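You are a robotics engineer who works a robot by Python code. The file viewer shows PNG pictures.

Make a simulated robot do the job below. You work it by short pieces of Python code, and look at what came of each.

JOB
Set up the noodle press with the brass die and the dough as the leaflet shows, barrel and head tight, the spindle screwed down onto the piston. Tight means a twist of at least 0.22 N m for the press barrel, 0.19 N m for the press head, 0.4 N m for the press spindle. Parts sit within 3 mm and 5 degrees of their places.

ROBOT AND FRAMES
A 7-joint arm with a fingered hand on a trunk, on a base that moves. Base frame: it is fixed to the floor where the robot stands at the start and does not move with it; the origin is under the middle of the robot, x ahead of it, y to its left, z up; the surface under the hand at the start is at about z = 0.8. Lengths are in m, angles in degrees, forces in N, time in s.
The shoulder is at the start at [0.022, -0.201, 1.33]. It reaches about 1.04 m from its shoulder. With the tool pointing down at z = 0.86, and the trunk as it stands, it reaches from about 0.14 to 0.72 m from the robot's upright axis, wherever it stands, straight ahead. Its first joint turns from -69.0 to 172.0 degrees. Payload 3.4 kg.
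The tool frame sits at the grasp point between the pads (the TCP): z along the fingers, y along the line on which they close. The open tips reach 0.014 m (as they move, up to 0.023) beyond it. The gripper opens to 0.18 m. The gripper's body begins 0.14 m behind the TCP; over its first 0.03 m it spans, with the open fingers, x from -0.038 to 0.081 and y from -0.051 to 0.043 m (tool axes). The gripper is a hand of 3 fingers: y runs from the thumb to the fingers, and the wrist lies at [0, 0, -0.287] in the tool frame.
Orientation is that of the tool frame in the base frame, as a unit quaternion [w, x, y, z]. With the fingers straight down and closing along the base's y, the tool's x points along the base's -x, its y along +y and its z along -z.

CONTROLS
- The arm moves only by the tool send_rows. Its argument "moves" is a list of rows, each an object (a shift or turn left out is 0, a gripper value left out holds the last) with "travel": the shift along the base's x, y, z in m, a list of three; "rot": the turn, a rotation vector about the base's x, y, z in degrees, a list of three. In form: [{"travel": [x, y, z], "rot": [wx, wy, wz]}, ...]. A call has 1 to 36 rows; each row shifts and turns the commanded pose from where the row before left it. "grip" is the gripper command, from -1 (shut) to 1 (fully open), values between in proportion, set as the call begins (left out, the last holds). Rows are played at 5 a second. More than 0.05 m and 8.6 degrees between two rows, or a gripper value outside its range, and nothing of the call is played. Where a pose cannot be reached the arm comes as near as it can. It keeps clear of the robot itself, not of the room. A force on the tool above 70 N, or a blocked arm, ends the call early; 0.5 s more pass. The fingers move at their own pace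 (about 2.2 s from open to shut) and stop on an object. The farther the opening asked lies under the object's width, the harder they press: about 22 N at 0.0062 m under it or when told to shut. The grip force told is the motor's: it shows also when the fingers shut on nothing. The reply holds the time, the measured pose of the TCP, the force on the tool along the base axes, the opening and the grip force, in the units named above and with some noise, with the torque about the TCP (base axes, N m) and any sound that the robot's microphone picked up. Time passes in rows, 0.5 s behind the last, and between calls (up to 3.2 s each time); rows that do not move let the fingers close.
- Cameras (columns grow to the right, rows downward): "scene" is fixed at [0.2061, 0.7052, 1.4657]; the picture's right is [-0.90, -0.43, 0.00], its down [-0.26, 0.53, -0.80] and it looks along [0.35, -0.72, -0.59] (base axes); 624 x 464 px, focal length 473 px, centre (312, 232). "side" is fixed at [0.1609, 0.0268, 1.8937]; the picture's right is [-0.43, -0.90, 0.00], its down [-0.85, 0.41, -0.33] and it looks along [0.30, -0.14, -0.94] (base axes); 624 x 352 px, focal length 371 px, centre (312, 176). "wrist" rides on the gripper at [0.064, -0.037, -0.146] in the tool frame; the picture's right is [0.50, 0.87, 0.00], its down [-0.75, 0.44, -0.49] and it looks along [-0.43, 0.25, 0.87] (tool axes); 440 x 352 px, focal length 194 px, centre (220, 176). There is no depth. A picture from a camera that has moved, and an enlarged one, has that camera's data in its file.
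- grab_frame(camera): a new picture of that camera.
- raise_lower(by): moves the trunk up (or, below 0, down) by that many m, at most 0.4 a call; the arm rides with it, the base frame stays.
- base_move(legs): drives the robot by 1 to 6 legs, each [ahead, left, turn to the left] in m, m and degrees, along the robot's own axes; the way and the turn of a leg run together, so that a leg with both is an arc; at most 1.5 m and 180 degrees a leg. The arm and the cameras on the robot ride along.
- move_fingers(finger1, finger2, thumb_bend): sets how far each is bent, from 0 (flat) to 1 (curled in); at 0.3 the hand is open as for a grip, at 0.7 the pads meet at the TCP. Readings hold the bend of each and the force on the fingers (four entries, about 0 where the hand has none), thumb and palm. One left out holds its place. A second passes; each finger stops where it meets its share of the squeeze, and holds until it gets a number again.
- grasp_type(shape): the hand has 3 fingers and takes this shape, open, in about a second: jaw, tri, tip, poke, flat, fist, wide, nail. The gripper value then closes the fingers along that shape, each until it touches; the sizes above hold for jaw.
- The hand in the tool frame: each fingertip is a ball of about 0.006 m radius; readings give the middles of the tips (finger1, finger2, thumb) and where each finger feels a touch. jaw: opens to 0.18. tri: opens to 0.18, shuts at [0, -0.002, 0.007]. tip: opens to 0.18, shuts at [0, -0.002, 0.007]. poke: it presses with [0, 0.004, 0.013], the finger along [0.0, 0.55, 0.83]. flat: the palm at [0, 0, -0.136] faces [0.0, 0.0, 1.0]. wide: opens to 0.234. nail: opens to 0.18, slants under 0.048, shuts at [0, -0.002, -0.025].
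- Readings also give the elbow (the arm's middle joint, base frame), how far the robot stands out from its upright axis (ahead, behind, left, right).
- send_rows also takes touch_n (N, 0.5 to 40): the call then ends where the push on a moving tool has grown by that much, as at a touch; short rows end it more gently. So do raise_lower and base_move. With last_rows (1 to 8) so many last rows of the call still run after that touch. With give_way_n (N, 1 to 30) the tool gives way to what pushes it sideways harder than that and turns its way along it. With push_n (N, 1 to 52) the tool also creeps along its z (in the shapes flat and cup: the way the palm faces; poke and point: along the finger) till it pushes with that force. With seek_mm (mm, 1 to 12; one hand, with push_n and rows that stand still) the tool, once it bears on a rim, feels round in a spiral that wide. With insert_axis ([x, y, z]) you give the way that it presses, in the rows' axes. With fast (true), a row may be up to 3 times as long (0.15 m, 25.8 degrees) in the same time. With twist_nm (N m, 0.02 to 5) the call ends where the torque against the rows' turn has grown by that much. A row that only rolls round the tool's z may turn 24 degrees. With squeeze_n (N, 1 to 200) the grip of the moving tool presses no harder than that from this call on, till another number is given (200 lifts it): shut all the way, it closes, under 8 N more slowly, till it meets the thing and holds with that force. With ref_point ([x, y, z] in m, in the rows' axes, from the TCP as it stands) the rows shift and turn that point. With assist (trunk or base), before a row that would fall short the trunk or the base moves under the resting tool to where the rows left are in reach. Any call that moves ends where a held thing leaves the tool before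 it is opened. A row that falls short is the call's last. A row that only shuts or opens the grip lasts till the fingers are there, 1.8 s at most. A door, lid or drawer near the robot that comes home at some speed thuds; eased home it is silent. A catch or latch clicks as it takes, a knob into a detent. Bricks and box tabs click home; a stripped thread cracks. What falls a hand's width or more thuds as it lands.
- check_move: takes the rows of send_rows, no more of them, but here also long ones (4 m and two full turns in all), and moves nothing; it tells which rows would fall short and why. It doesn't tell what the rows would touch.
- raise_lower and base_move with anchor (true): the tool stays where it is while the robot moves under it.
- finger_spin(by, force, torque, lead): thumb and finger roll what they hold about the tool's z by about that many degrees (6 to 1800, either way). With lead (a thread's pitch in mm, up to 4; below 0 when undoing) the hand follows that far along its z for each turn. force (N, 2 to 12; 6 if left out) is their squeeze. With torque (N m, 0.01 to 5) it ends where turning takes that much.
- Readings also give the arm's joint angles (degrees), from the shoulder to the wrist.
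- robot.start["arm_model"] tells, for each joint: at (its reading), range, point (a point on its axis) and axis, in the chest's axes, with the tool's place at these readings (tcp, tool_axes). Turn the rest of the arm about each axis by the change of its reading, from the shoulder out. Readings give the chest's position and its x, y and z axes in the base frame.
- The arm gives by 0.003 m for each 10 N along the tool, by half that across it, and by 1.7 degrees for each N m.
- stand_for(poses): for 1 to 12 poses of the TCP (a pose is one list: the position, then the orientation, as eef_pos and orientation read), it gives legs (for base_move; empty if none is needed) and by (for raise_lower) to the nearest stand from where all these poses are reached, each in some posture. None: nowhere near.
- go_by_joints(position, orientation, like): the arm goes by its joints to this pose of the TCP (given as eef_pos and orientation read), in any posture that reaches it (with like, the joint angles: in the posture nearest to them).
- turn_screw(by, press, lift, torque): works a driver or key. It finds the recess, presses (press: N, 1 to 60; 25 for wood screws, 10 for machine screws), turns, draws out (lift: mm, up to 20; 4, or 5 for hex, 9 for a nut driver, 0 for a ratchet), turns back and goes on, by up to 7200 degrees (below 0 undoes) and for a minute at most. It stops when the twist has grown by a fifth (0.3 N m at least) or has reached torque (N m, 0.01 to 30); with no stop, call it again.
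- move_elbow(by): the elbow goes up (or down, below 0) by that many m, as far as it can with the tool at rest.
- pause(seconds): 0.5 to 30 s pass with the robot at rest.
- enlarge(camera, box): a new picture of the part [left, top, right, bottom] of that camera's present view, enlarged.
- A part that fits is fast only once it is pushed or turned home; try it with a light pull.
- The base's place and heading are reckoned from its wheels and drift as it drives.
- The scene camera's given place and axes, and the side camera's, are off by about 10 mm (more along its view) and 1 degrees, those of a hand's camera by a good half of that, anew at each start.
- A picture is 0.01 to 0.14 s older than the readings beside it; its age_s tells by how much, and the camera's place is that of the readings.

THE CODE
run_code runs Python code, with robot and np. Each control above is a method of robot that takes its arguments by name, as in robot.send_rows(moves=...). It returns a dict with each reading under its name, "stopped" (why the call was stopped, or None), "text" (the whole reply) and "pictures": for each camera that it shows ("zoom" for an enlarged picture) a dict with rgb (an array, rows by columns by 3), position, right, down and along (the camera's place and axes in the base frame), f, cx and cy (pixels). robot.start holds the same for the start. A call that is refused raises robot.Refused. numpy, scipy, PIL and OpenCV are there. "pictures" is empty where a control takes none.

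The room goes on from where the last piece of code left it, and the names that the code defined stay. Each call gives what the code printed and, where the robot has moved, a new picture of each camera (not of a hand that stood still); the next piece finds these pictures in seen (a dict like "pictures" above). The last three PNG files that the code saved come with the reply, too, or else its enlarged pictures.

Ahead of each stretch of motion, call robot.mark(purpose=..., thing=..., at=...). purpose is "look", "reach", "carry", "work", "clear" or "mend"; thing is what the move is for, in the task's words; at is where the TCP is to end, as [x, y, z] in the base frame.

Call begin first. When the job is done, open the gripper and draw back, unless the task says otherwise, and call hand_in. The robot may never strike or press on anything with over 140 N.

Request:
begin()

```text
The code runs in /workdir/runs/start0.
time_s: 0.0
eef_pos: [0.3083, -0.5613, 1.0756]
orientation: [0.0, 0.0, 1.0, 0.0]
ft_force: [-0.5, 0.1, 0.7]
wrist_torque: [0.04, 0.0, -0.01]
finger_gap: 0.1799
gripper_force: 0.0
shape: jaw
bend: [0.3, 0.3, 0.3]
finger forces: [0.0, 0.1, 0.0, 0.0, 0.1, 0.0]
fingertips: [[0.0831, 0.0479, 0.0073], [-0.0826, 0.0477, 0.0068], [0.0004, -0.0963, 0.0068]]
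joint angles: [63.2, 107.2, -64.9, 104.2, -83.1, 87.0, 88.6]
elbow: [-0.0515, -0.5778, 1.3817]
trunk travel left (down, up): [-0.436, 0.106]
robot x, y, heading: [0.0007, -0.0031, 0.1]
stands out: [0.401, 0.257, 0.238, 0.679]
chest position: [0.0028, -0.0091, 1.3303]
chest axes: [[1.0, 0.0, -0.0074], [0.0, 1.0, 0.0066], [0.0074, -0.0066, 1.0]]
at 0 s; pictures: scene, wrist, side
```

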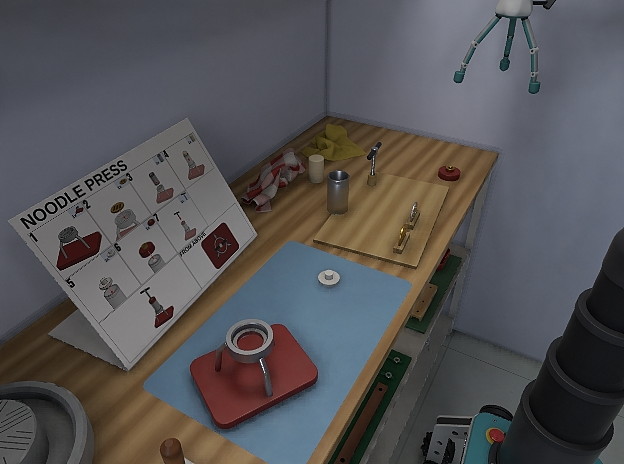

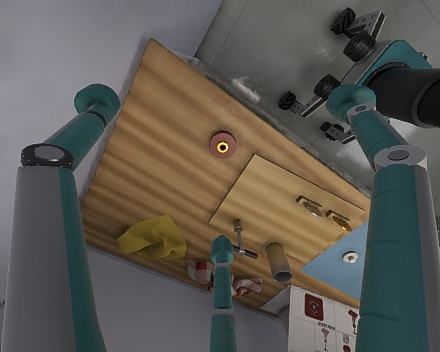

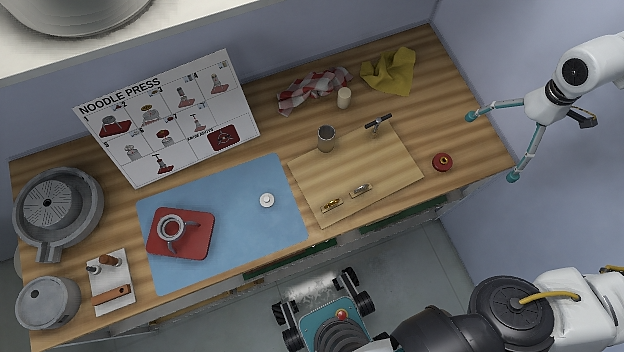

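```python
from PIL import Image
import json
print(robot.start.keys())
print(robot.start['arm_model'])
r=robot.enlarge(camera='scene',box=[0,110,270,380]); Image.fromarray(r['pictures']['zoom']['rgb']).save('a.png')
print(r['pictures']['zoom']['rgb'].shape, {k:v for k,v in r['pictures']['zoom'].items() if k!='rgb'})
r=robot.enlarge(camera='side',box=[65,40,270,195]); Image.fromarray(r['pictures']['zoom']['rgb']).save('b.png')
r=robot.enlarge(camera='scene',box=[290,120,480,300]); Image.fromarray(r['pictures']['zoom']['rgb']).save('c.png')
```

```text
dict_keys(['stopped', 'text', 'time_s', 'eef_pos', 'orientation', 'ft_force', 'wrist_torque', 'finger_gap', 'gripper_force', 'shape', 'bend', 'finger forces', 'fingertips', 'joint angles', 'elbow', 'trunk travel left (down, up)', 'robot x, y, heading', 'stands out', 'chest position', 'chest axes', 'pictures', 'arm_model'])
{'at': [63.2, 107.18, -64.94, 104.18, -83.11, 87.05, 88.56], 'range': [[-66.0, 170.0], [-23.0, 147.0], [-147.0, 147.0], [2.0, 144.0], [-164.0, 164.0], [-115.0, 115.0], [-172.0, 172.0]], 'point': [[0.0189, -0.1173, 0.0014], [0.0189, -0.1922, 0.0019], [-0.0115, -0.3024, 0.0179], [-0.0516, -0.5681, 0.0551], [0.0612, -0.6028, 0.0544], [0.3041, -0.5427, 0.0431], [0.3046, -0.5434, -0.0119]], 'axis': [[0.0, -1.0, 0.0066], [-0.4502, -0.0058, -0.8929], [-0.2638, -0.9545, 0.1393], [0.0466, 0.1316, 0.9902], [0.9987, -0.0257, -0.0435], [0.0252, 0.9996, -0.0128], [0.0076, -0.013, -0.9999]], 'slides': [False, False, False, False, False, False, False], 'tcp': [0.3063, -0.5465, -0.2441], 'tool_axes': [[-1.0, 0.0, -0.0076], [0.0001, 0.9999, -0.013], [0.0076, -0.013, -0.9999]]}
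(464, 624, 3) {'position': array([0.2061, 0.7052, 1.4657]), 'right': array([-0.9007, -0.4343,  0.    ]), 'down': array([-0.2578,  0.5346, -0.8048]), 'along': array([ 0.3496, -0.7249, -0.5935]), 'f': 812.8, 'cx': 536.2, 'cy': 209.7, 'age_s': 0.049}
at 0 s; pictures: a.png, b.png, c.png
```

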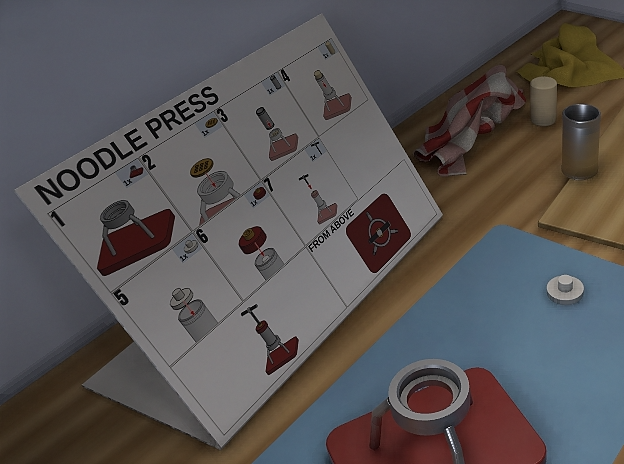

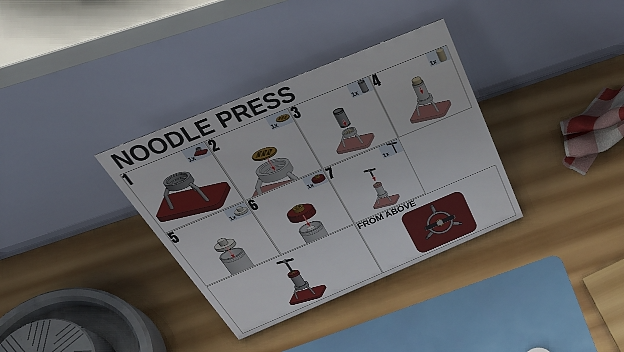

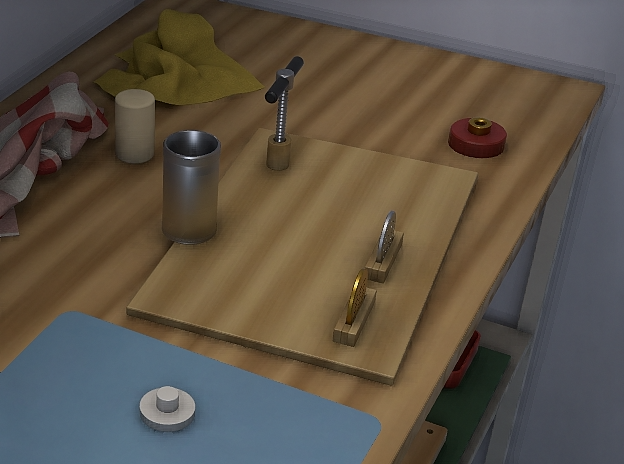

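```python
def Z(cam,box,fn=None):
    r=robot.enlarge(camera=cam,box=box); p=r['pictures']['zoom']
    if fn: Image.fromarray(p['rgb']).save(fn)
    return p
Z('scene',[45,175,155,270],'a.png')
Z('scene',[125,125,225,215],'b.png')
Z('scene',[85,215,205,335],'c.png')
```

```text
at 0 s; pictures: a.png, b.png, c.png
```

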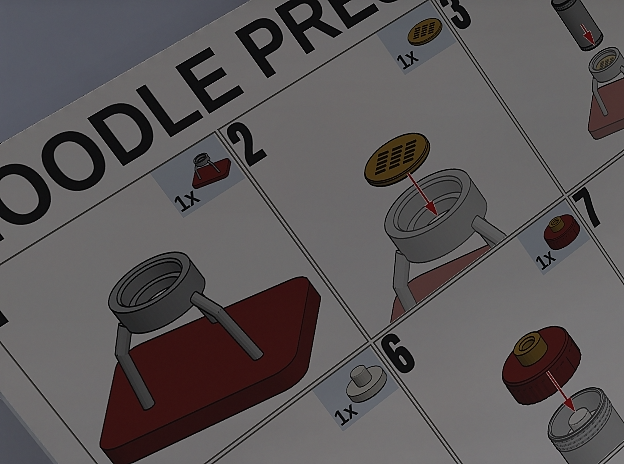

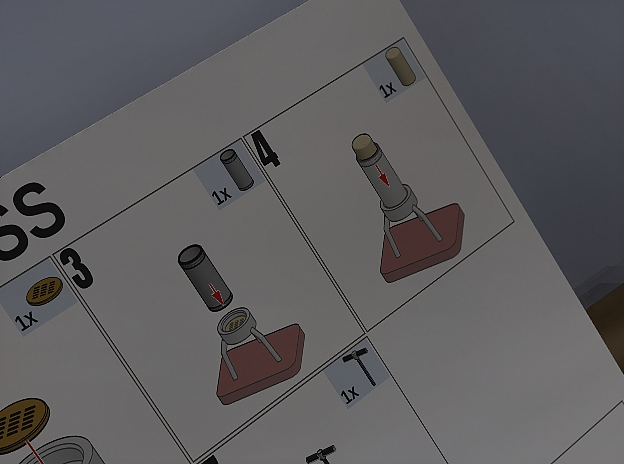

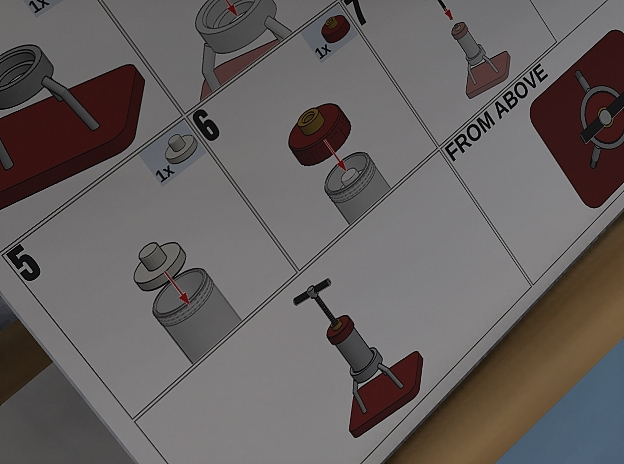

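```python
Z('side',[95,72,175,140],'a.png')
Z('side',[160,52,240,120],'b.png')
Z('side',[120,105,250,185],'c.png')
```

```text
at 0 s; pictures: a.png, b.png, c.png
```

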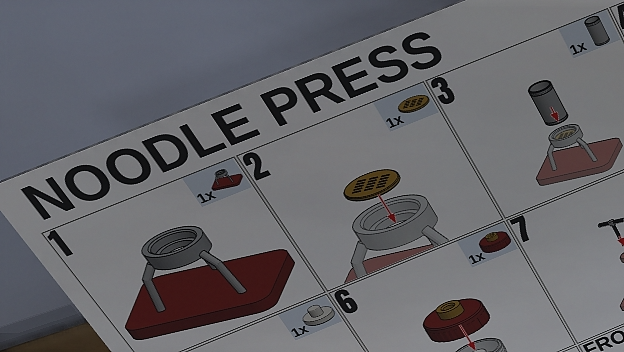

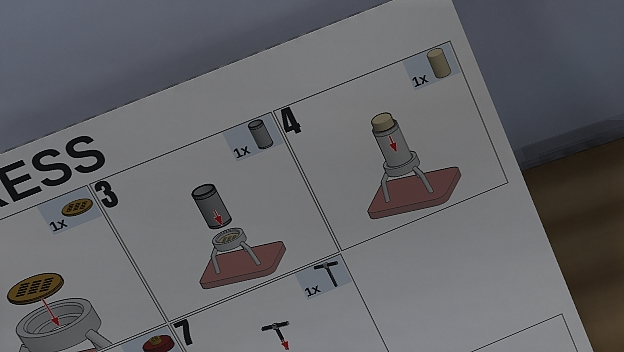

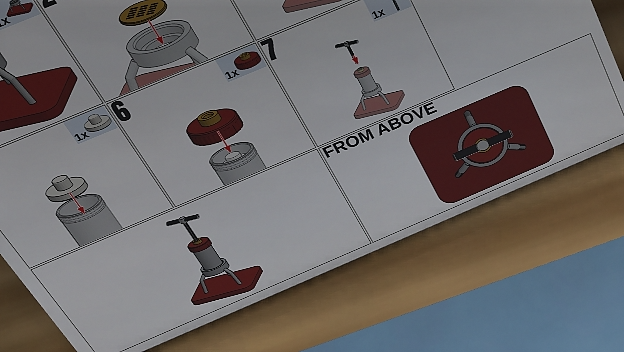

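```python
P={}
P['s_die']=Z('scene',[365,190,445,260],'a.png')
P['d_die']=Z('side',[305,175,385,220],'b.png')
P['s_stand']=Z('scene',[205,305,305,400],'c.png')
for k in P: print(k,{a:P[k][a] for a in ('f','cx','cy')})
```

```text
s_die {'f': 3135.2, 'cx': -304.5, 'cy': 278.4}
d_die {'f': 2892.2, 'cx': 54.6, 'cy': 8.3}
s_stand {'f': 2310.1, 'cx': 590.4, 'cy': -356.5}
at 0 s; pictures: a.png, b.png, c.png
```

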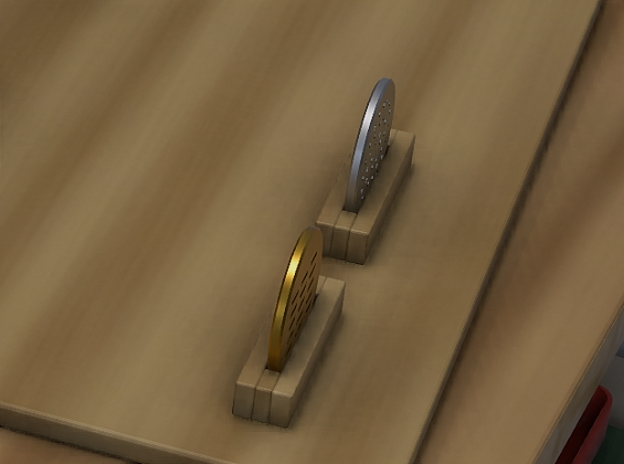

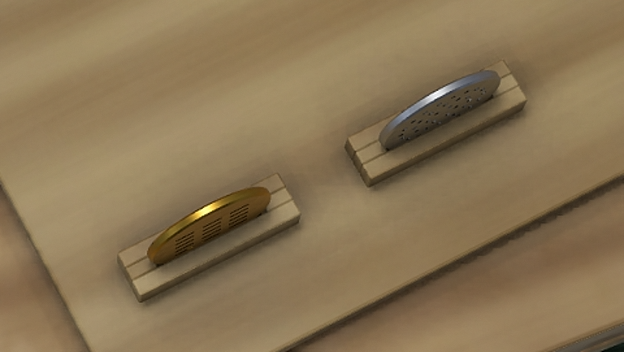

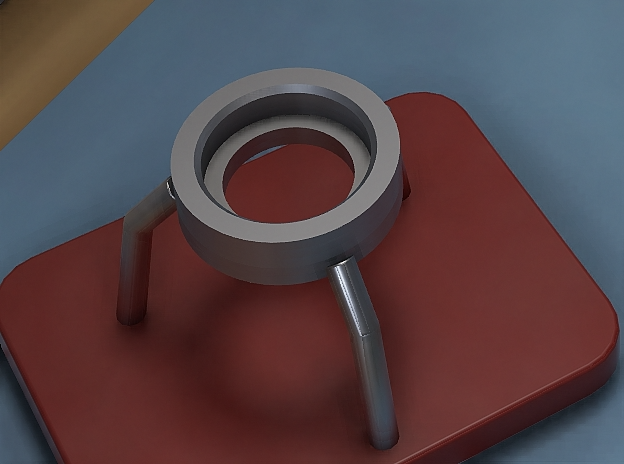

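```python
P['d_stand']=Z('side',[130,200,225,265],'a.png')
P['d_barrel']=Z('side',[305,80,410,160],'b.png')
P['s_barrel']=Z('scene',[300,135,400,220],'c.png')
for k in P: print(k,{a:P[k][a] for a in ('f','cx','cy')})
```

```text
s_die {'f': 3135.2, 'cx': -304.5, 'cy': 278.4}
d_die {'f': 2892.2, 'cx': 54.6, 'cy': 8.3}
s_stand {'f': 2310.1, 'cx': 590.4, 'cy': -356.5}
d_stand {'f': 2008.0, 'cx': 1040.4, 'cy': -130.0}
d_barrel {'f': 1631.5, 'cx': 111.8, 'cy': 422.4}
s_barrel {'f': 2581.9, 'cx': 104.6, 'cy': 529.5}
at 0 s; pictures: a.png, b.png, c.png
```

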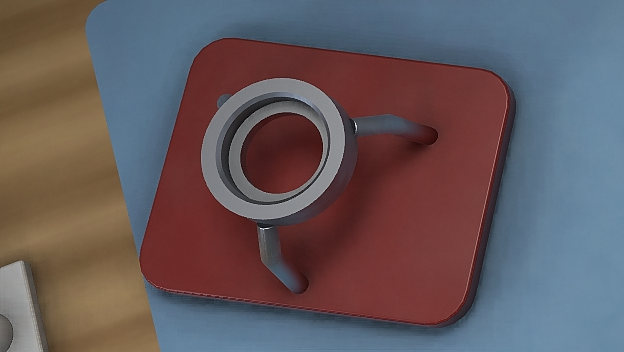

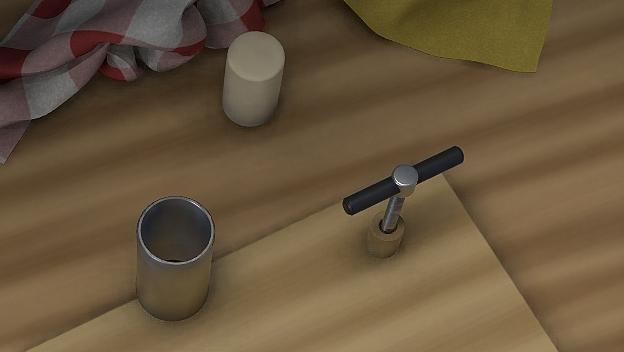

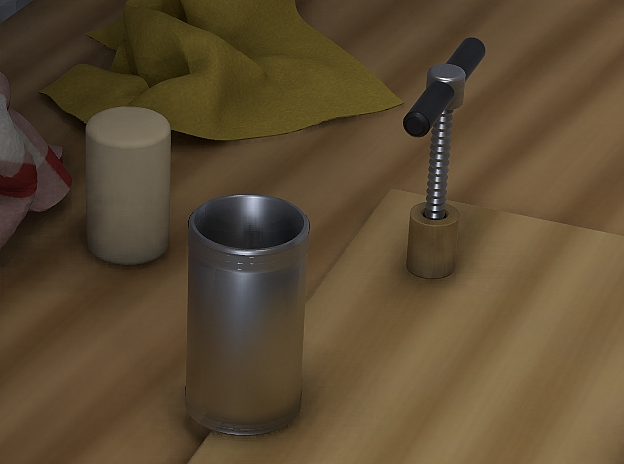

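```python
def ray(p,u,v):
    d=np.array(p['along'])+np.array(p['right'])*(u-p['cx'])/p['f']+np.array(p['down'])*(v-p['cy'])/p['f']
    return np.array(p['position'],float), d/np.linalg.norm(d)
def tri(*obs):
    A=np.zeros((3,3));b=np.zeros(3);R=[]
    for p,u,v in obs:
        o,d=ray(p,u,v);M=np.eye(3)-np.outer(d,d);A+=M;b+=M@o;R.append((o,M))
    x=np.linalg.solve(A,b)
    return x,[round(float(np.linalg.norm(M@(x-o))),4) for o,M in R]
def onz(p,u,v,z):
    o,d=ray(p,u,v);return o+d*(z-o[2])/d[2]
def proj(p,x):
    d=np.array(x)-np.array(p['position']);z=d@np.array(p['along'])
    return np.array([p['cx']+p['f']*(d@np.array(p['right']))/z,p['cy']+p['f']*(d@np.array(p['down']))/z])
np.set_printoptions(precision=4,suppress=True)
print('stand ring top',tri((P['s_stand'],286.5,155.5),(P['d_stand'],273,149)))
print('barrel top',tri((P['s_barrel'],249,225),(P['d_barrel'],176,230)))
print('dough top',tri((P['s_barrel'],128,125),(P['d_barrel'],255,55)))
print('spindle top',tri((P['s_barrel'],446,72),(P['d_barrel'],405,175)))
print('spindle end1',tri((P['s_barrel'],416,124),(P['d_barrel'],348,206)))
print('holder corner',tri((P['s_die'],345,283),(P['d_die'],299,211)))
print('holder corner2',tri((P['s_die'],289,398),(P['d_die'],137,291)))
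P['s_pist']=Z('scene',[300,255,360,300],'a.png')
P['d_pist']=Z('side',[240,185,294,215],'b.png')
P['s_head']=Z('scene',[420,150,480,195],'c.png')
```

```text
stand ring top (array([0.5159, 0.2905, 0.8829]), [0.0005, 0.0005])
barrel top (array([ 0.5841, -0.2237,  0.8957]), [0.001, 0.001])
dough top (array([ 0.7012, -0.347 ,  0.8607]), [0.0007, 0.0007])
spindle top (array([ 0.5485, -0.3784,  0.9089]), [0.0012, 0.0012])
spindle end1 (array([ 0.5473, -0.3351,  0.9018]), [0.0012, 0.0012])
holder corner (array([ 0.3869, -0.1868,  0.8145]), [0.0026, 0.0026])
holder corner2 (array([ 0.3854, -0.1165,  0.8141]), [0.0026, 0.0026])
at 0 s; pictures: a.png, b.png, c.png
```

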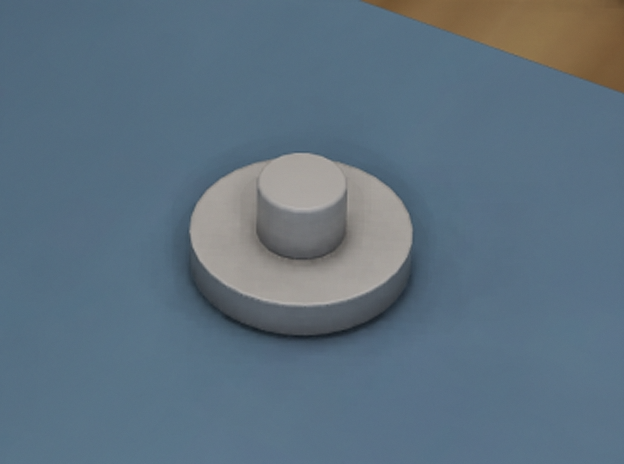

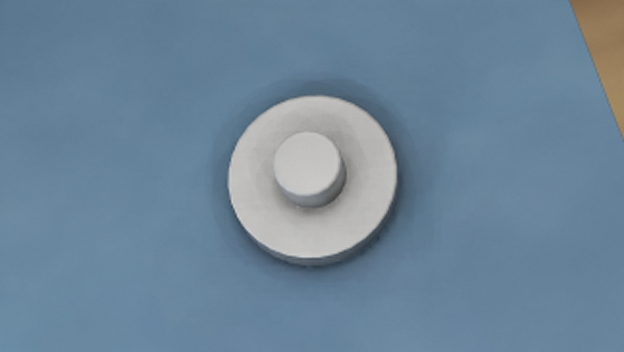

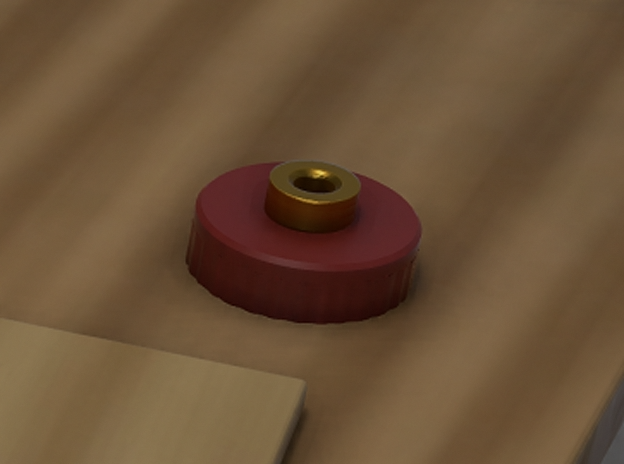

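```python
P['d_head']=Z('side',[415,147,469,177],'a.png')
P['w0_head']=Z('wrist',[185,115,260,175],'b.png')
P['w0_die']=Z('wrist',[280,180,370,270],'c.png')
print({k:v for k,v in robot.start['pictures']['wrist'].items() if k!='rgb'})
```

```text
{'position': array([ 0.244 , -0.5985,  1.221 ]), 'right': array([-0.4993,  0.8664,  0.0009]), 'down': array([0.7544, 0.4343, 0.4922]), 'along': array([ 0.4261,  0.2465, -0.8705]), 'f': 194.1, 'cx': 220.0, 'cy': 176.0, 'age_s': 0.033}
at 0 s; pictures: a.png, b.png, c.png
```

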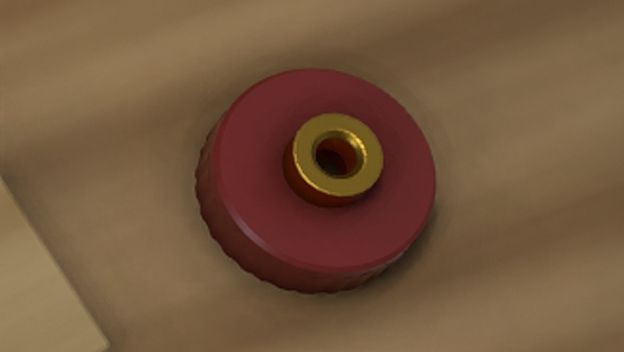

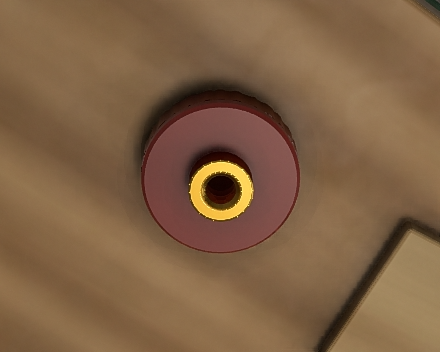

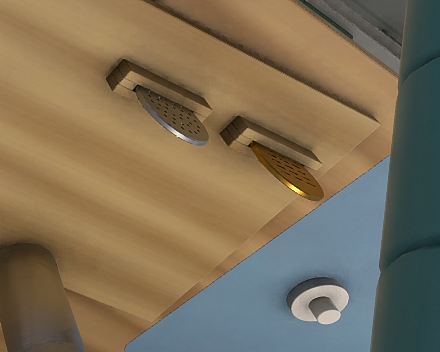

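```python
print('piston top',tri((P['s_pist'],302,180),(P['d_pist'],307,163)))
print('piston top3',tri((P['s_pist'],302,180),(P['d_pist'],307,163),(P['w0_die'],329,316)))
print('piston disc top',tri((P['s_pist'],301.5,232),(P['d_pist'],312,177)))
print('head boss top',tri((P['s_head'],315,181),(P['d_head'],338,154)))
print('head boss top3',tri((P['s_head'],315,181),(P['d_head'],338,154),(P['w0_head'],221,190.5)))
print('head top',tri((P['s_head'],309,215),(P['d_head'],325,170)))
def size(p,px,x): 
    d=np.array(x)-p['position']; return px/p['f']*(d@p['along'])
print('piston D',size(P['s_pist'],222,[.474,0.03,.81]),size(P['d_pist'],168,[.474,.03,.81]),'knob',size(P['s_pist'],89,[.474,0.03,.82]))
print('head D',size(P['s_head'],228,[.37,-.5,.82]),'boss',size(P['s_head'],93,[.37,-.5,.83]),'hole',size(P['s_head'],42,[.37,-.5,.83]))
print('barrel D',size(P['s_barrel'],121,[ 0.5841, -0.2237,  0.8957]),size(P['d_barrel'],77,[ 0.5841, -0.2237,  0.8957]), 'inner',size(P['d_barrel'],69,[ 0.5841, -0.2237,  0.8957]))
print('dough D',size(P['s_barrel'],85,[ 0.7012, -0.347 ,  0.8607]))
for px in (231,185,166): print('ring',size(P['s_stand'],px,[0.5159, 0.2905, 0.8829]))
print('board corner',tri((P['s_head'],305,380),(P['d_head'],109,345)))
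S0=robot.start['pictures']
P['s_tips']=Z('scene',[440,0,560,100],'a.png')
P['d_tips']=Z('side',[450,85,600,195],'b.png')
P['w_tips']=Z('wrist',[0,0,440,352],'c.png')
```

```text
piston top (array([0.4986, 0.018 , 0.8107]), [0.0006, 0.0006])
piston top3 (array([0.495 , 0.023 , 0.8214]), [0.0043, 0.005, 0.0036])
piston disc top (array([0.4985, 0.0182, 0.7969]), [0.0008, 0.0008])
head boss top (array([ 0.371 , -0.5318,  0.8188]), [0.0025, 0.0025])
head boss top3 (array([ 0.3699, -0.5208,  0.8289]), [0.0052, 0.0054, 0.0037])
head top (array([ 0.3707, -0.5315,  0.8085]), [0.0024, 0.0024])
piston D 0.04425835180955115 0.043737362621359216 knob 0.017634903530931535
head D 0.06143886205581415 boss 0.024947411041850363 hole 0.011266572728577583
barrel D 0.053604017432898256 0.05211326679742567 inner 0.046698901415874954
dough D 0.042629850265308494
ring 0.07547812354876413
ring 0.06044784786372885
ring 0.0542396905155621
board corner (array([ 0.3537, -0.4552,  0.8014]), [0.0026, 0.0026])
at 0 s; pictures: a.png, b.png, c.png
```

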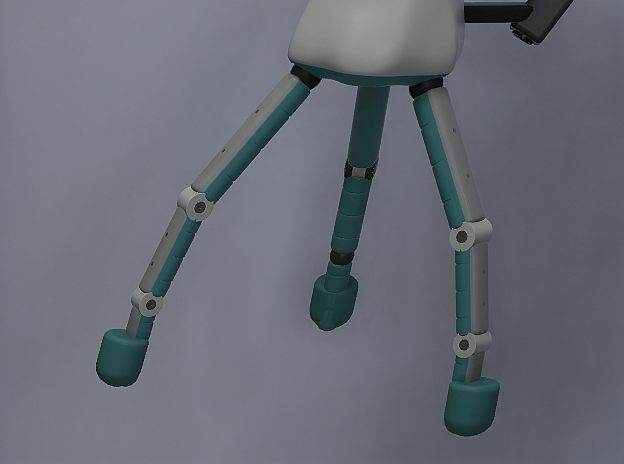

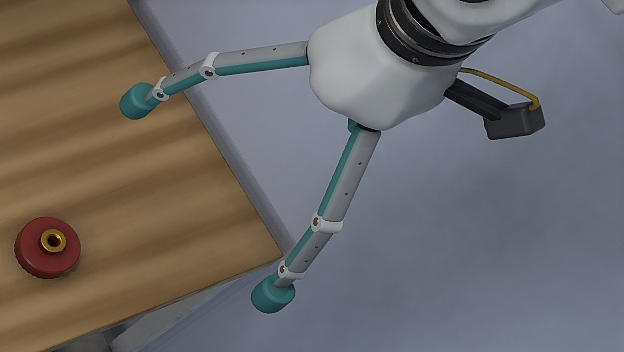

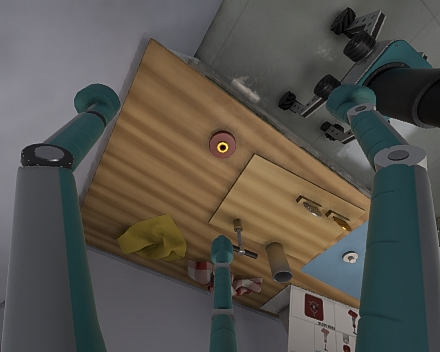

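```python
P['s_tips2']=Z('scene',[448,52,518,92],'a.png')
P['d_tips2']=Z('side',[455,95,505,130],'b.png')
P['d_tips3']=Z('side',[490,155,540,190],'c.png')
from scipy.spatial.transform import Rotation as Rot
def Rq(q): return Rot.from_quat([q[1],q[2],q[3],q[0]]).as_matrix()
def qR(R):
    q=Rot.from_matrix(R).as_quat(); return [float(q[3]),float(q[0]),float(q[1]),float(q[2])]
st=robot.start
R0=Rq(st['orientation']);p0=np.array(st['eef_pos'])
for t in st['fingertips']:
    w=p0+R0@np.array(t)
    print(w,proj(P['s_tips'],w),proj(P['d_tips'],w),proj(P['w_tips'],w),proj(P['s_tips2'],w),proj(P['d_tips2'],w),proj(P['d_tips3'],w))
```

```text
[ 0.2252 -0.5134  1.0683] [437.7582 420.477 ] [253.9883 292.6703] [330.3998 106.308 ] [705.1851 397.9383] [582.3539 819.2212] [230.3539 215.8212]
[ 0.3909 -0.5136  1.0688] [112.4919 372.3535] [129.3755 111.2706] [220.0658 241.3978] [ 80.2784 305.4827] [190.6929 249.0773] [-161.3071 -354.3227]
[ 0.3079 -0.6576  1.0688] [311.536  317.6166] [345.3744 126.1675] [108.6795 105.9637] [462.6851 200.3213] [869.5828 295.8987] [ 517.5828 -307.5013]
at 0 s; pictures: a.png, b.png, c.png
```

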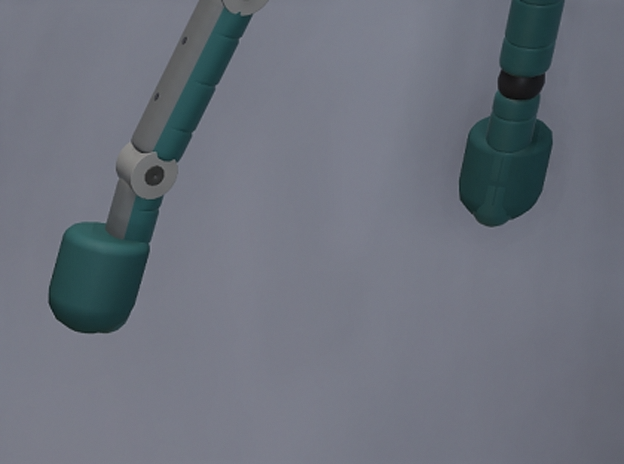

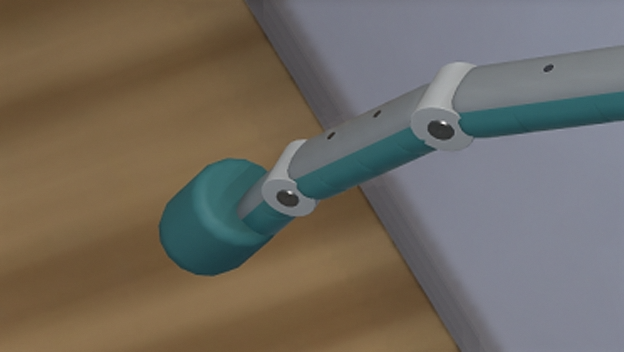

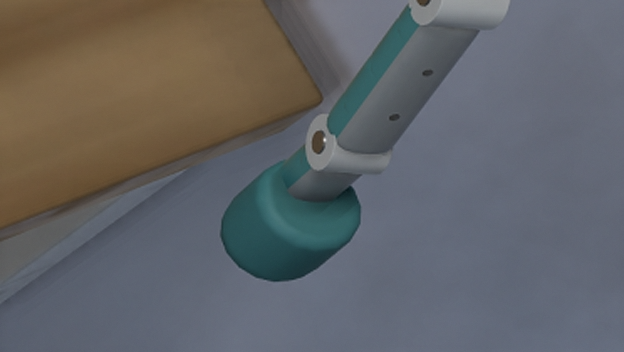

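```python
import cv2
def save(p,fn,s=1,gain=1.0):
    im=np.clip(p['rgb'].astype(float)*gain,0,255).astype(np.uint8)
    if s!=1: im=cv2.resize(im,None,fx=s,fy=s,interpolation=cv2.INTER_CUBIC)
    Image.fromarray(im).save(fn)
P['s_die2']=Z('scene',[380,220,426,256]); save(P['s_die2'],'a.png',1.5,1.5)
P['w0_die2']=Z('wrist',[318,198,358,232]); save(P['w0_die2'],'b.png',2,1.5)
P['leaf']=Z('scene',[100,190,140,235]); save(P['leaf'],'c.png',1.5,2)
```

```text
at 0 s; pictures: a.png, b.png, c.png
```

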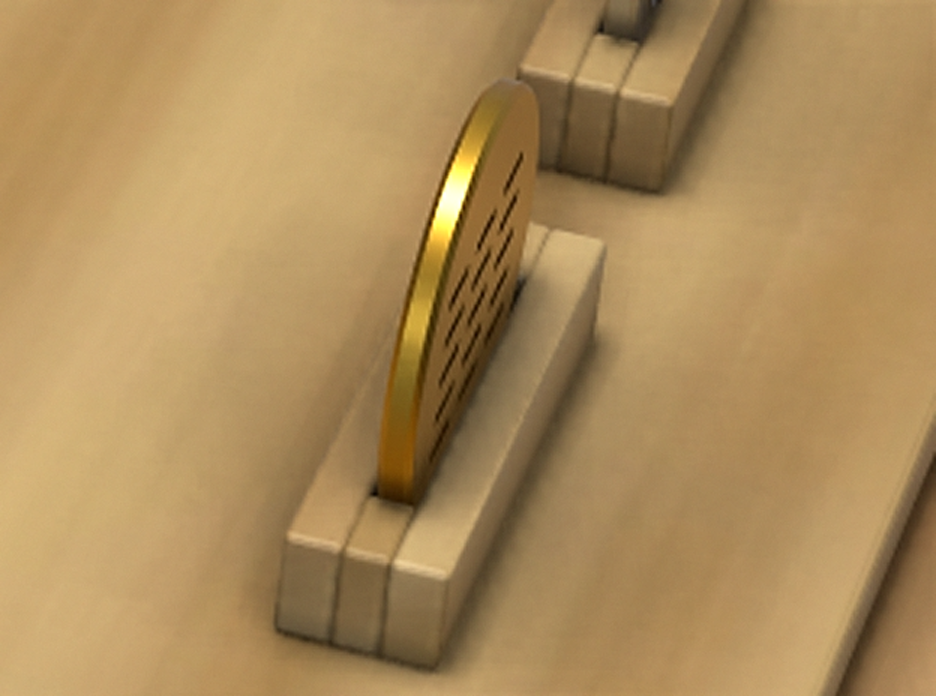

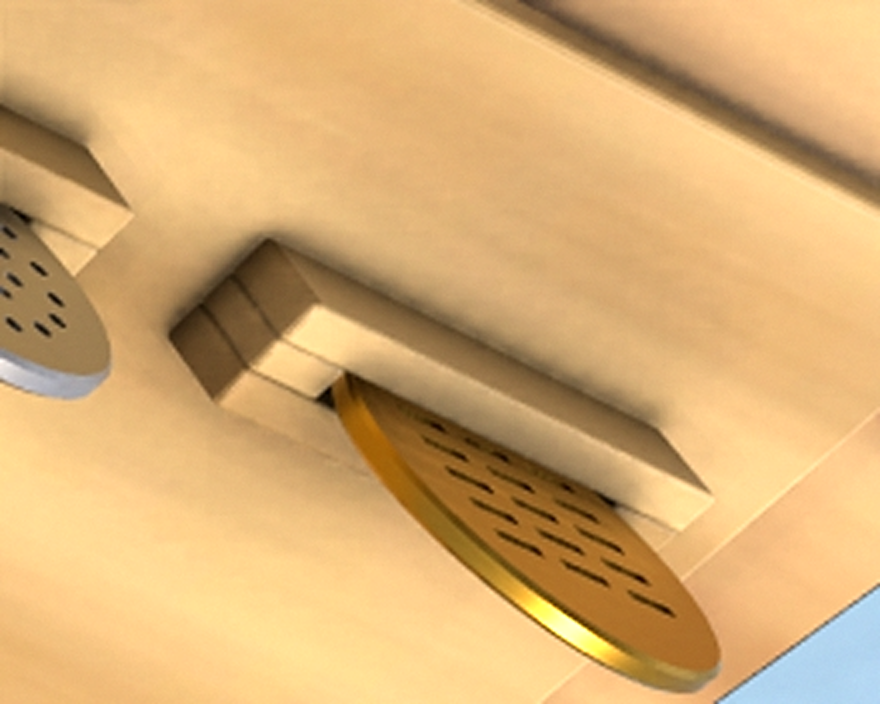

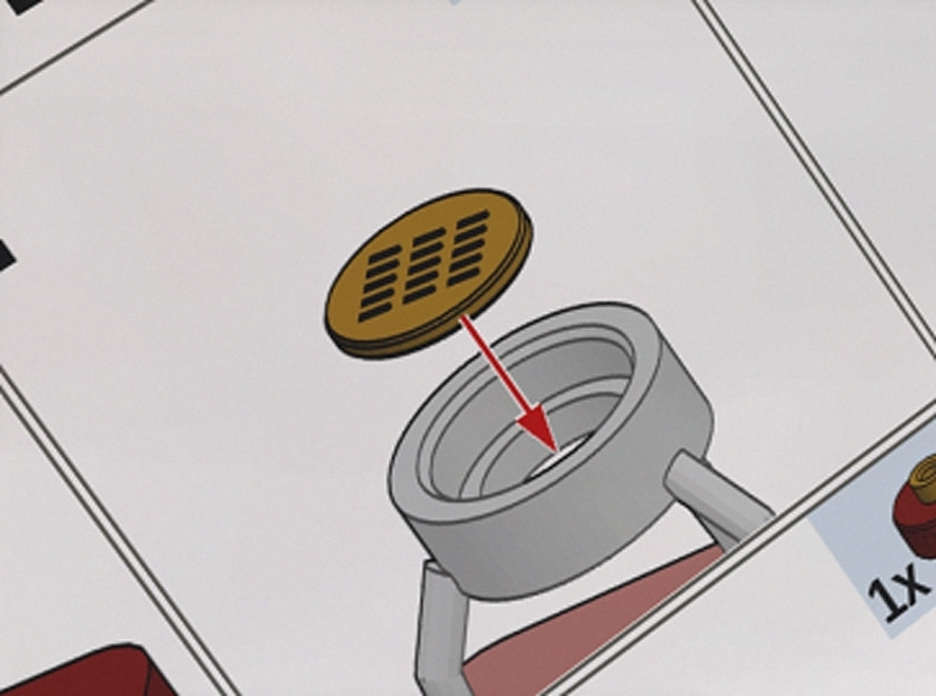

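```python
from scipy.optimize import least_squares
def camof(k): return {'s':'scene','d':'side','w':'wrist'}[k[0]]
CAL={'scene':np.zeros(6),'side':np.zeros(6),'wrist':np.zeros(6)}
def corr(p,c):
    Rc=np.array([p['right'],p['down'],p['along']]).T
    U,_,Vt=np.linalg.svd(Rc);Rc=U@Vt
    Rn=Rc@Rot.from_rotvec(c[3:]).as_matrix()
    q=dict(p);q['position']=np.array(p['position'])+Rc@c[:3];q['right'],q['down'],q['along']=Rn.T
    return q
def C(k): return corr(P[k],CAL[camof(k)])
OBS={
'pist':[('s_pist',302,180),('d_pist',307,163),('w0_die',329,316)],
'boss':[('s_head',315,181),('d_head',338,154),('w0_head',221,190.5)],
'headtop':[('s_head',309,215),('d_head',325,170),('w0_head',220.5,178)],
'ring':[('s_stand',286.5,155.5),('d_stand',273,149)],
'barrel':[('s_barrel',249,225),('d_barrel',176,230)],
'dough':[('s_barrel',128,125),('d_barrel',255,55)],
'spin':[('s_barrel',446,72),('d_barrel',405,175)],
'spinA':[('s_barrel',416,124),('d_barrel',348,206)],
'hA':[('s_die2',604/1.5,240/1.5),('w0_die2',322/2,303/2),('d_die',299,211)],
'hB':[('s_die2',449/1.5,574/1.5),('w0_die2',713/2,494/2),('d_die',137,291)],
'hC':[('s_die2',288/1.5,536/1.5),('d_die',118,254)],
'hD':[('w0_die2',218/2,402/2),('d_die',277,174)],
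'hBb':[('s_die2',437/1.5,667/1.5),('w0_die2',660/2,428/2)],
'hAb':[('s_die2',594/1.5,335/1.5),('w0_die2',269/2,240/2)],
'bcorner':[('s_head',305,380),('d_head',109,345),('w0_head',410,224)],
}
tipsW=[p0+R0@np.array(t) for t in st['fingertips']]
KNOWN=[(tipsW[2],'s_tips2',492,208,0.002),(tipsW[1],'s_tips2',112,312,0.004),(tipsW[0],'s_tips',460,424,0.004)]
def BA(verbose=True):
    names=list(OBS);X0=np.array([tri(*[(C(k),u,v) for k,u,v in OBS[n]])[0] for n in names])
    cams=['scene','side','wrist']
    def res(x):
        cal={c:x[6*i:6*i+6] for i,c in enumerate(cams)};X=x[18:].reshape(-1,3);r=[]
        cache={}
        def cc(k):
            if k not in cache: cache[k]=corr(P[k],cal[camof(k)])
            return cache[k]
        for n,xx in zip(names,X):
            for k,u,v in OBS[n]:
                p=cc(k);d=(xx-p['position'])@p['along']
                r+=list((proj(p,xx)-[u,v])/p['f']*d/0.0006)
        for w,k,u,v,s in KNOWN:
            p=cc(k);d=(w-p['position'])@p['along'];r+=list((proj(p,w)-[u,v])/p['f']*d/s)
        for c in cams:
            s=0.55 if c=='wrist' else 1
            r+=list(cal[c][:3]/(s*np.array([.006,.006,.012])))+list(cal[c][3:]/(s*np.radians(0.7)))
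        return np.array(r)
    o=least_squares(res,np.r_[CAL['scene'],CAL['side'],CAL['wrist'],X0.ravel()],x_scale=0.01)
    for i,c in enumerate(cams): CAL[c]=o.x[6*i:6*i+6]
    cov=np.linalg.inv(o.jac.T@o.jac);sd=np.sqrt(np.diag(cov))[18:].reshape(-1,3)
    X=dict(zip(names,o.x[18:].reshape(-1,3)))
    if verbose:
        print('cost',o.cost)
        for c in cams: print(c,CAL[c][:3],np.degrees(CAL[c][3:]))
        for n,s in zip(names,sd): print(n,X[n],s)
    return X
X=BA()
s=C('scene') if False else corr(S0['scene'],CAL['scene']); d=corr(S0['side'],CAL['side'])
print('table corner',tri((s,499,151),(d,516,163)))
for uv in [(516,163),(300,255),(45,352)]: print(onz(d,*uv,0.8))
```

```text
cost 9.109457583370652
scene [-0.002   0.0019  0.0098] [ 0.2914 -0.1195 -0.0723]
side [ 0.0005 -0.0018 -0.0044] [-0.182  -0.5279 -0.0476]
wrist [-0.0005  0.0017  0.0012] [-0.152   0.0371 -0.0793]
pist [0.4977 0.0287 0.8241] [0.0037 0.0047 0.004 ]
boss [ 0.3747 -0.5165  0.8292] [0.0024 0.0038 0.003 ]
headtop [ 0.3744 -0.5167  0.8184] [0.0024 0.0038 0.0031]
ring [0.5124 0.298  0.8984] [0.0042 0.0059 0.0044]
barrel [ 0.5842 -0.2123  0.9043] [0.0031 0.004  0.0037]
dough [ 0.6998 -0.3334  0.8706] [0.0035 0.0042 0.0043]
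spin [ 0.5498 -0.3661  0.9166] [0.0027 0.0038 0.0033]
spinA [ 0.5484 -0.3232  0.9097] [0.0027 0.0038 0.0034]
hA [ 0.3889 -0.175   0.8262] [0.003  0.0039 0.0032]
hB [ 0.3868 -0.1058  0.8259] [0.0031 0.0041 0.0034]
hC [ 0.4043 -0.1053  0.8256] [0.0032 0.0041 0.0035]
hD [ 0.4066 -0.1743  0.8262] [0.003  0.0039 0.0033]
hBb [ 0.3862 -0.1057  0.8131] [0.0032 0.0041 0.0034]
hAb [ 0.3887 -0.1746  0.8128] [0.003  0.0039 0.0033]
bcorner [ 0.3571 -0.4417  0.8109] [0.0025 0.0037 0.003 ]
table corner (array([ 0.2718, -0.7236,  0.8098]), [0.0018, 0.0018])
[ 0.2746 -0.7305  0.8   ]
[0.3063 0.0066 0.8   ]
[0.3664 0.7385 0.8   ]
at 0 s; pictures: none, as the robot has not moved
```

```python
def circ(c,n,r,N=180):
    n=np.array(n,float);n/=np.linalg.norm(n);a=np.cross(n,[0.3,0.5,0.81]);a/=np.linalg.norm(a);b=np.cross(n,a)
    t=np.linspace(0,2*np.pi,N);return np.array(c)+r*(np.outer(np.cos(t),a)+np.outer(np.sin(t),b))
def projN(p,Xs):
    d=np.array(Xs)-p['position'];z=d@p['along']
    return np.c_[p['cx']+p['f']*(d@p['right'])/z,p['cy']+p['f']*(d@p['down'])/z]
def overlay(k,curves,fn,s=1.5,gain=1.3,pts=()):
    p=C(k);im=np.clip(p['rgb'].astype(float)*gain,0,255).astype(np.uint8);im=cv2.resize(im,None,fx=s,fy=s,interpolation=cv2.INTER_CUBIC)
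    cols=[(255,0,0),(0,255,0),(0,255,255),(255,0,255),(255,255,0),(0,0,255)]
    for i,c in enumerate(curves):
        uv=projN(p,c)*s
        cv2.polylines(im,[np.round((uv-0.5)*16).astype(np.int32)],False,cols[i%6],1,cv2.LINE_AA,4)
    for x in pts:
        uv=proj(p,x)*s;cv2.drawMarker(im,tuple(int(round(a-0.5)) for a in uv),(255,255,0),cv2.MARKER_CROSS,9,1)
    Image.fromarray(im).save(fn)
def dist_poly(uv,poly):
    a=poly[:-1];b=poly[1:];ab=b-a;t=np.clip(((uv-a)*ab).sum(1)/((ab*ab).sum(1)+1e-12),0,1);d=np.linalg.norm(a+ab*t[:,None]-uv,axis=1);i=d.argmin()
    cr=ab[i,0]*(uv[1]-a[i,1])-ab[i,1]*(uv[0]-a[i,0]);return d[i]*np.sign(cr)
front={'s_die2':np.array([(523,83),(538,120),(536,190),(523,280),(413,500),(415,420),(432,310),(455,230),(482,155)])/1.5,
'w0_die2':np.array([(349,374),(385,437),(440,510),(520,585),(600,640),(690,678),(720,655),(700,605),(650,540),(613,501)])/2}
back={'s_die2':np.array([(379,490),(383,410),(400,315),(425,225),(452,150),(480,98)])/1.5,
'w0_die2':np.array([(333,398),(370,460),(440,540),(520,612),(600,665),(670,691)])/2,
'd_die':np.array([(148,252),(160,233),(185,213),(215,197),(245,188)])}
def res(x):
    c=x[:3];n=np.array([1,x[3],x[4]]);n/=np.linalg.norm(n);r=[]
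    for sg,D in ((-1,front),(1,back)):
        for k in D:
            p=C(k);poly=projN(p,circ(c+sg*n*x[6]/2,n,x[5]));dd=(c-p['position'])@p['along']
            r+=[dist_poly(uv,poly)/p['f']*dd*1000 for uv in D[k]]
    return r
o=least_squares(res,[0.3965,-0.14,0.838,0.03,0,0.026,0.004],x_scale=[.001,.001,.001,.03,.03,.001,.001]);print(o.x,np.round(o.fun,2))
x=o.x;n=np.array([1,x[3],x[4]]);cs=[circ(x[:3]+sg*n*x[6]/2,n,x[5]) for sg in(-1,1)]
overlay('s_die2',cs,'a.png');overlay('w0_die2',cs,'b.png',2);overlay('d_die',cs,'c.png')
```

```text
[ 0.3965 -0.1399  0.8379  0.0292 -0.0352  0.0261  0.0032] [ 0.21  0.09 -0.06 -0.2   0.1   0.03 -0.12  0.21  0.46 -0.06  0.22 -0.5
 -0.66 -0.38 -0.27 -0.27 -0.21 -0.12 -0.1  -0.57 -0.47 -0.29  0.04  0.29
  0.64 -0.    0.15  0.07 -0.12 -0.01  0.13  0.7   0.11 -0.4  -0.3   0.49]
at 0 s; pictures: a.png, b.png, c.png
```

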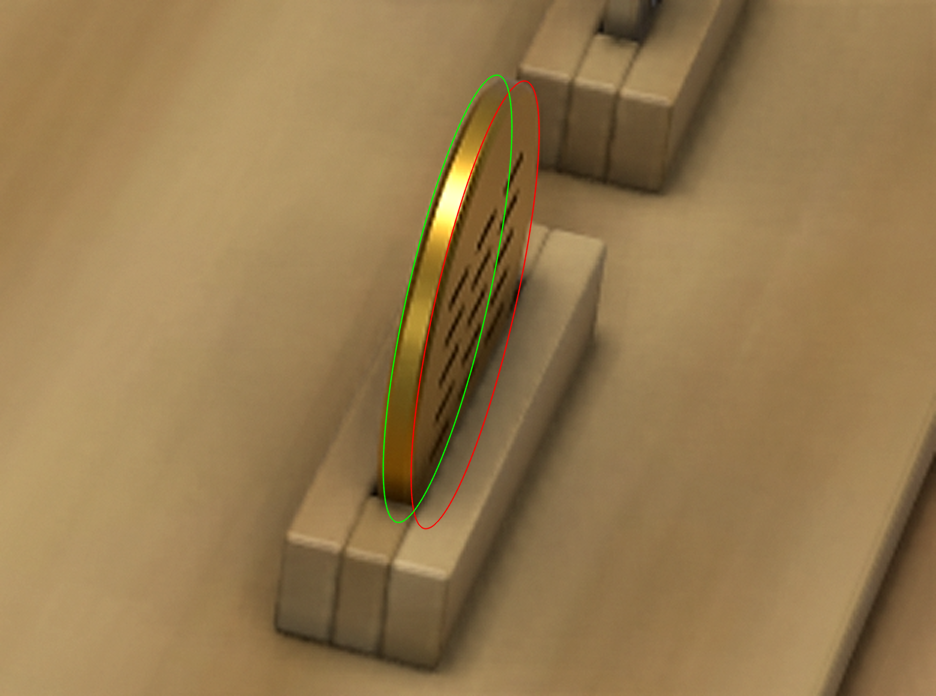

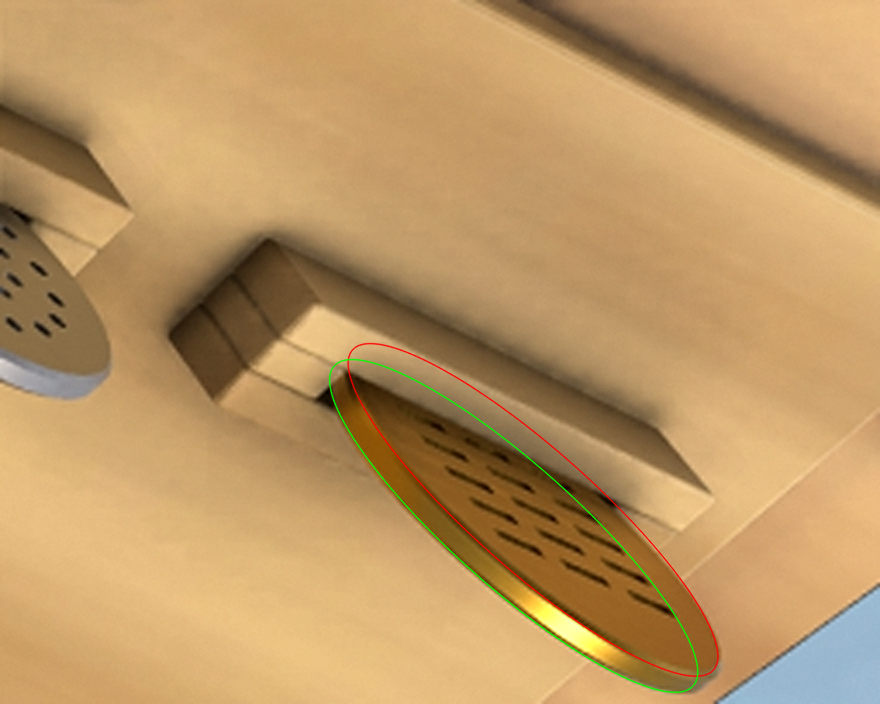

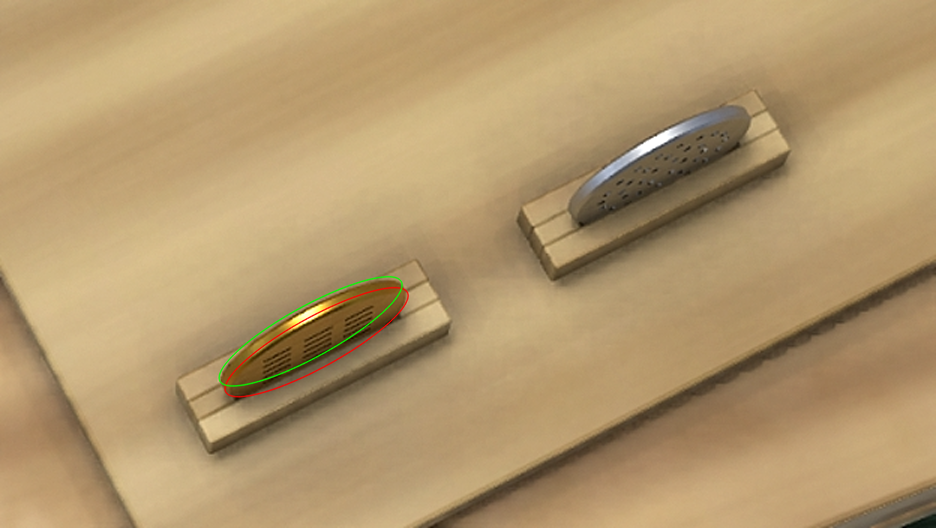

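```python
AM=robot.start['arm_model']
qa=np.array(AM['at']);RNG=np.array(AM['range']);PT=np.array(AM['point']);AX=np.array(AM['axis']);AX/=np.linalg.norm(AX,axis=1)[:,None]
TCP0=np.array(AM['tcp']);TA=np.array(AM['tool_axes']).T
U,_,Vt=np.linalg.svd(TA);TA=U@Vt
def fk(q,chest=(0.0028,-0.0091,1.3303),CA=None,full=False):
    R=np.eye(3);t=np.zeros(3);pts=[]
    for i in range(7):
        Ri=Rot.from_rotvec(AX[i]*np.radians(q[i]-qa[i])).as_matrix()
        pts.append(R@PT[i]+t)
        t=R@(PT[i]-Ri@PT[i])+t;R=R@Ri
    if CA is None: CA=np.array(st['chest axes']).T
    p=np.array(chest)+CA@(R@TCP0+t);Rt=CA@R@TA
    if full: return p,Rt,[np.array(chest)+CA@x for x in pts]
    return p,Rt
def ik(p,R,chest,q0,w=0.002):
    lo,hi=RNG[:,0]+2,RNG[:,1]-2;q0=np.clip(q0,lo+.1,hi-.1)
    def res(q):
        a,b=fk(q,chest);return np.r_[(a-p)*100,Rot.from_matrix(b@R.T).as_rotvec()*30,(q-q0)*w]
    o=least_squares(res,q0,bounds=(lo,hi));return o.x,np.linalg.norm(o.fun[:3])*10,np.degrees(np.linalg.norm(o.fun[3:6])/30)
print(fk(qa))
Rdown=Rq([0,0,1,0])
def Rz(a): return Rot.from_euler('z',a,degrees=True).as_matrix()
def Ry(a): return Rot.from_euler('y',a,degrees=True).as_matrix()
def Rx(a): return Rot.from_euler('x',a,degrees=True).as_matrix()
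Rlevel=np.array([[0,-1,0],[0,0,-1],[1,0,0]]).T   # tool z = +x, thumb up
print(np.linalg.det(Rlevel))
Rdie=Rz(1.7)@Ry(12)@Rlevel
Rdieplace=Ry(90)@Ry(12)@Rlevel
poses={'die':([0.383,-0.14,0.855],Rdie),'diepl':([0.512,0.298,0.92],Rdieplace),'stand_hi':([0.512,0.298,1.14],Rdown),'stand_lo':([0.512,0.298,0.95],Rdown),
'barrel':([0.584,-0.212,0.88],Rdown),'dough':([0.70,-0.333,0.87],Rdown),'piston':([0.498,0.029,0.83],Rdown),'head':([0.375,-0.517,0.825],Rdown),'spindle':([0.55,-0.366,0.92],Rdown)}
for n,(p,R) in poses.items():
    r=robot.stand_for(poses=[list(p)+qR(R)]);print(n,r['text'][:200].replace('\n',' | '))
r=robot.stand_for(poses=[list(p)+qR(R) for p,R in poses.values()]);print(r['text'])
P['d_base']=Z('side',[200,220,440,352],'a.png')
P['s_base']=Z('scene',[300,240,624,464],'b.png')
```

```text
(array([ 0.3073, -0.554 ,  1.0803]), array([[-1.    ,  0.    ,  0.0002],
       [ 0.0001,  1.    , -0.0064],
       [-0.0002, -0.0064, -1.    ]]))
1.0
die legs: [] | by: 0.0
diepl legs: [[0.075, 0.15, 0.0]] | by: 0.0
stand_hi legs: [[0.075, 0.15, 0.0]] | by: 0.0
stand_lo legs: [[0.075, 0.15, 0.0]] | by: 0.0
barrel legs: [] | by: 0.0
dough legs: [] | by: -0.4
piston legs: [] | by: 0.0
head legs: [] | by: 0.0
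spindle legs: [] | by: 0.0
legs: [[0.075, 0.15, 0.0]]
by: -0.2
at 0 s; pictures: scene, wrist, side, a.png, b.png
```

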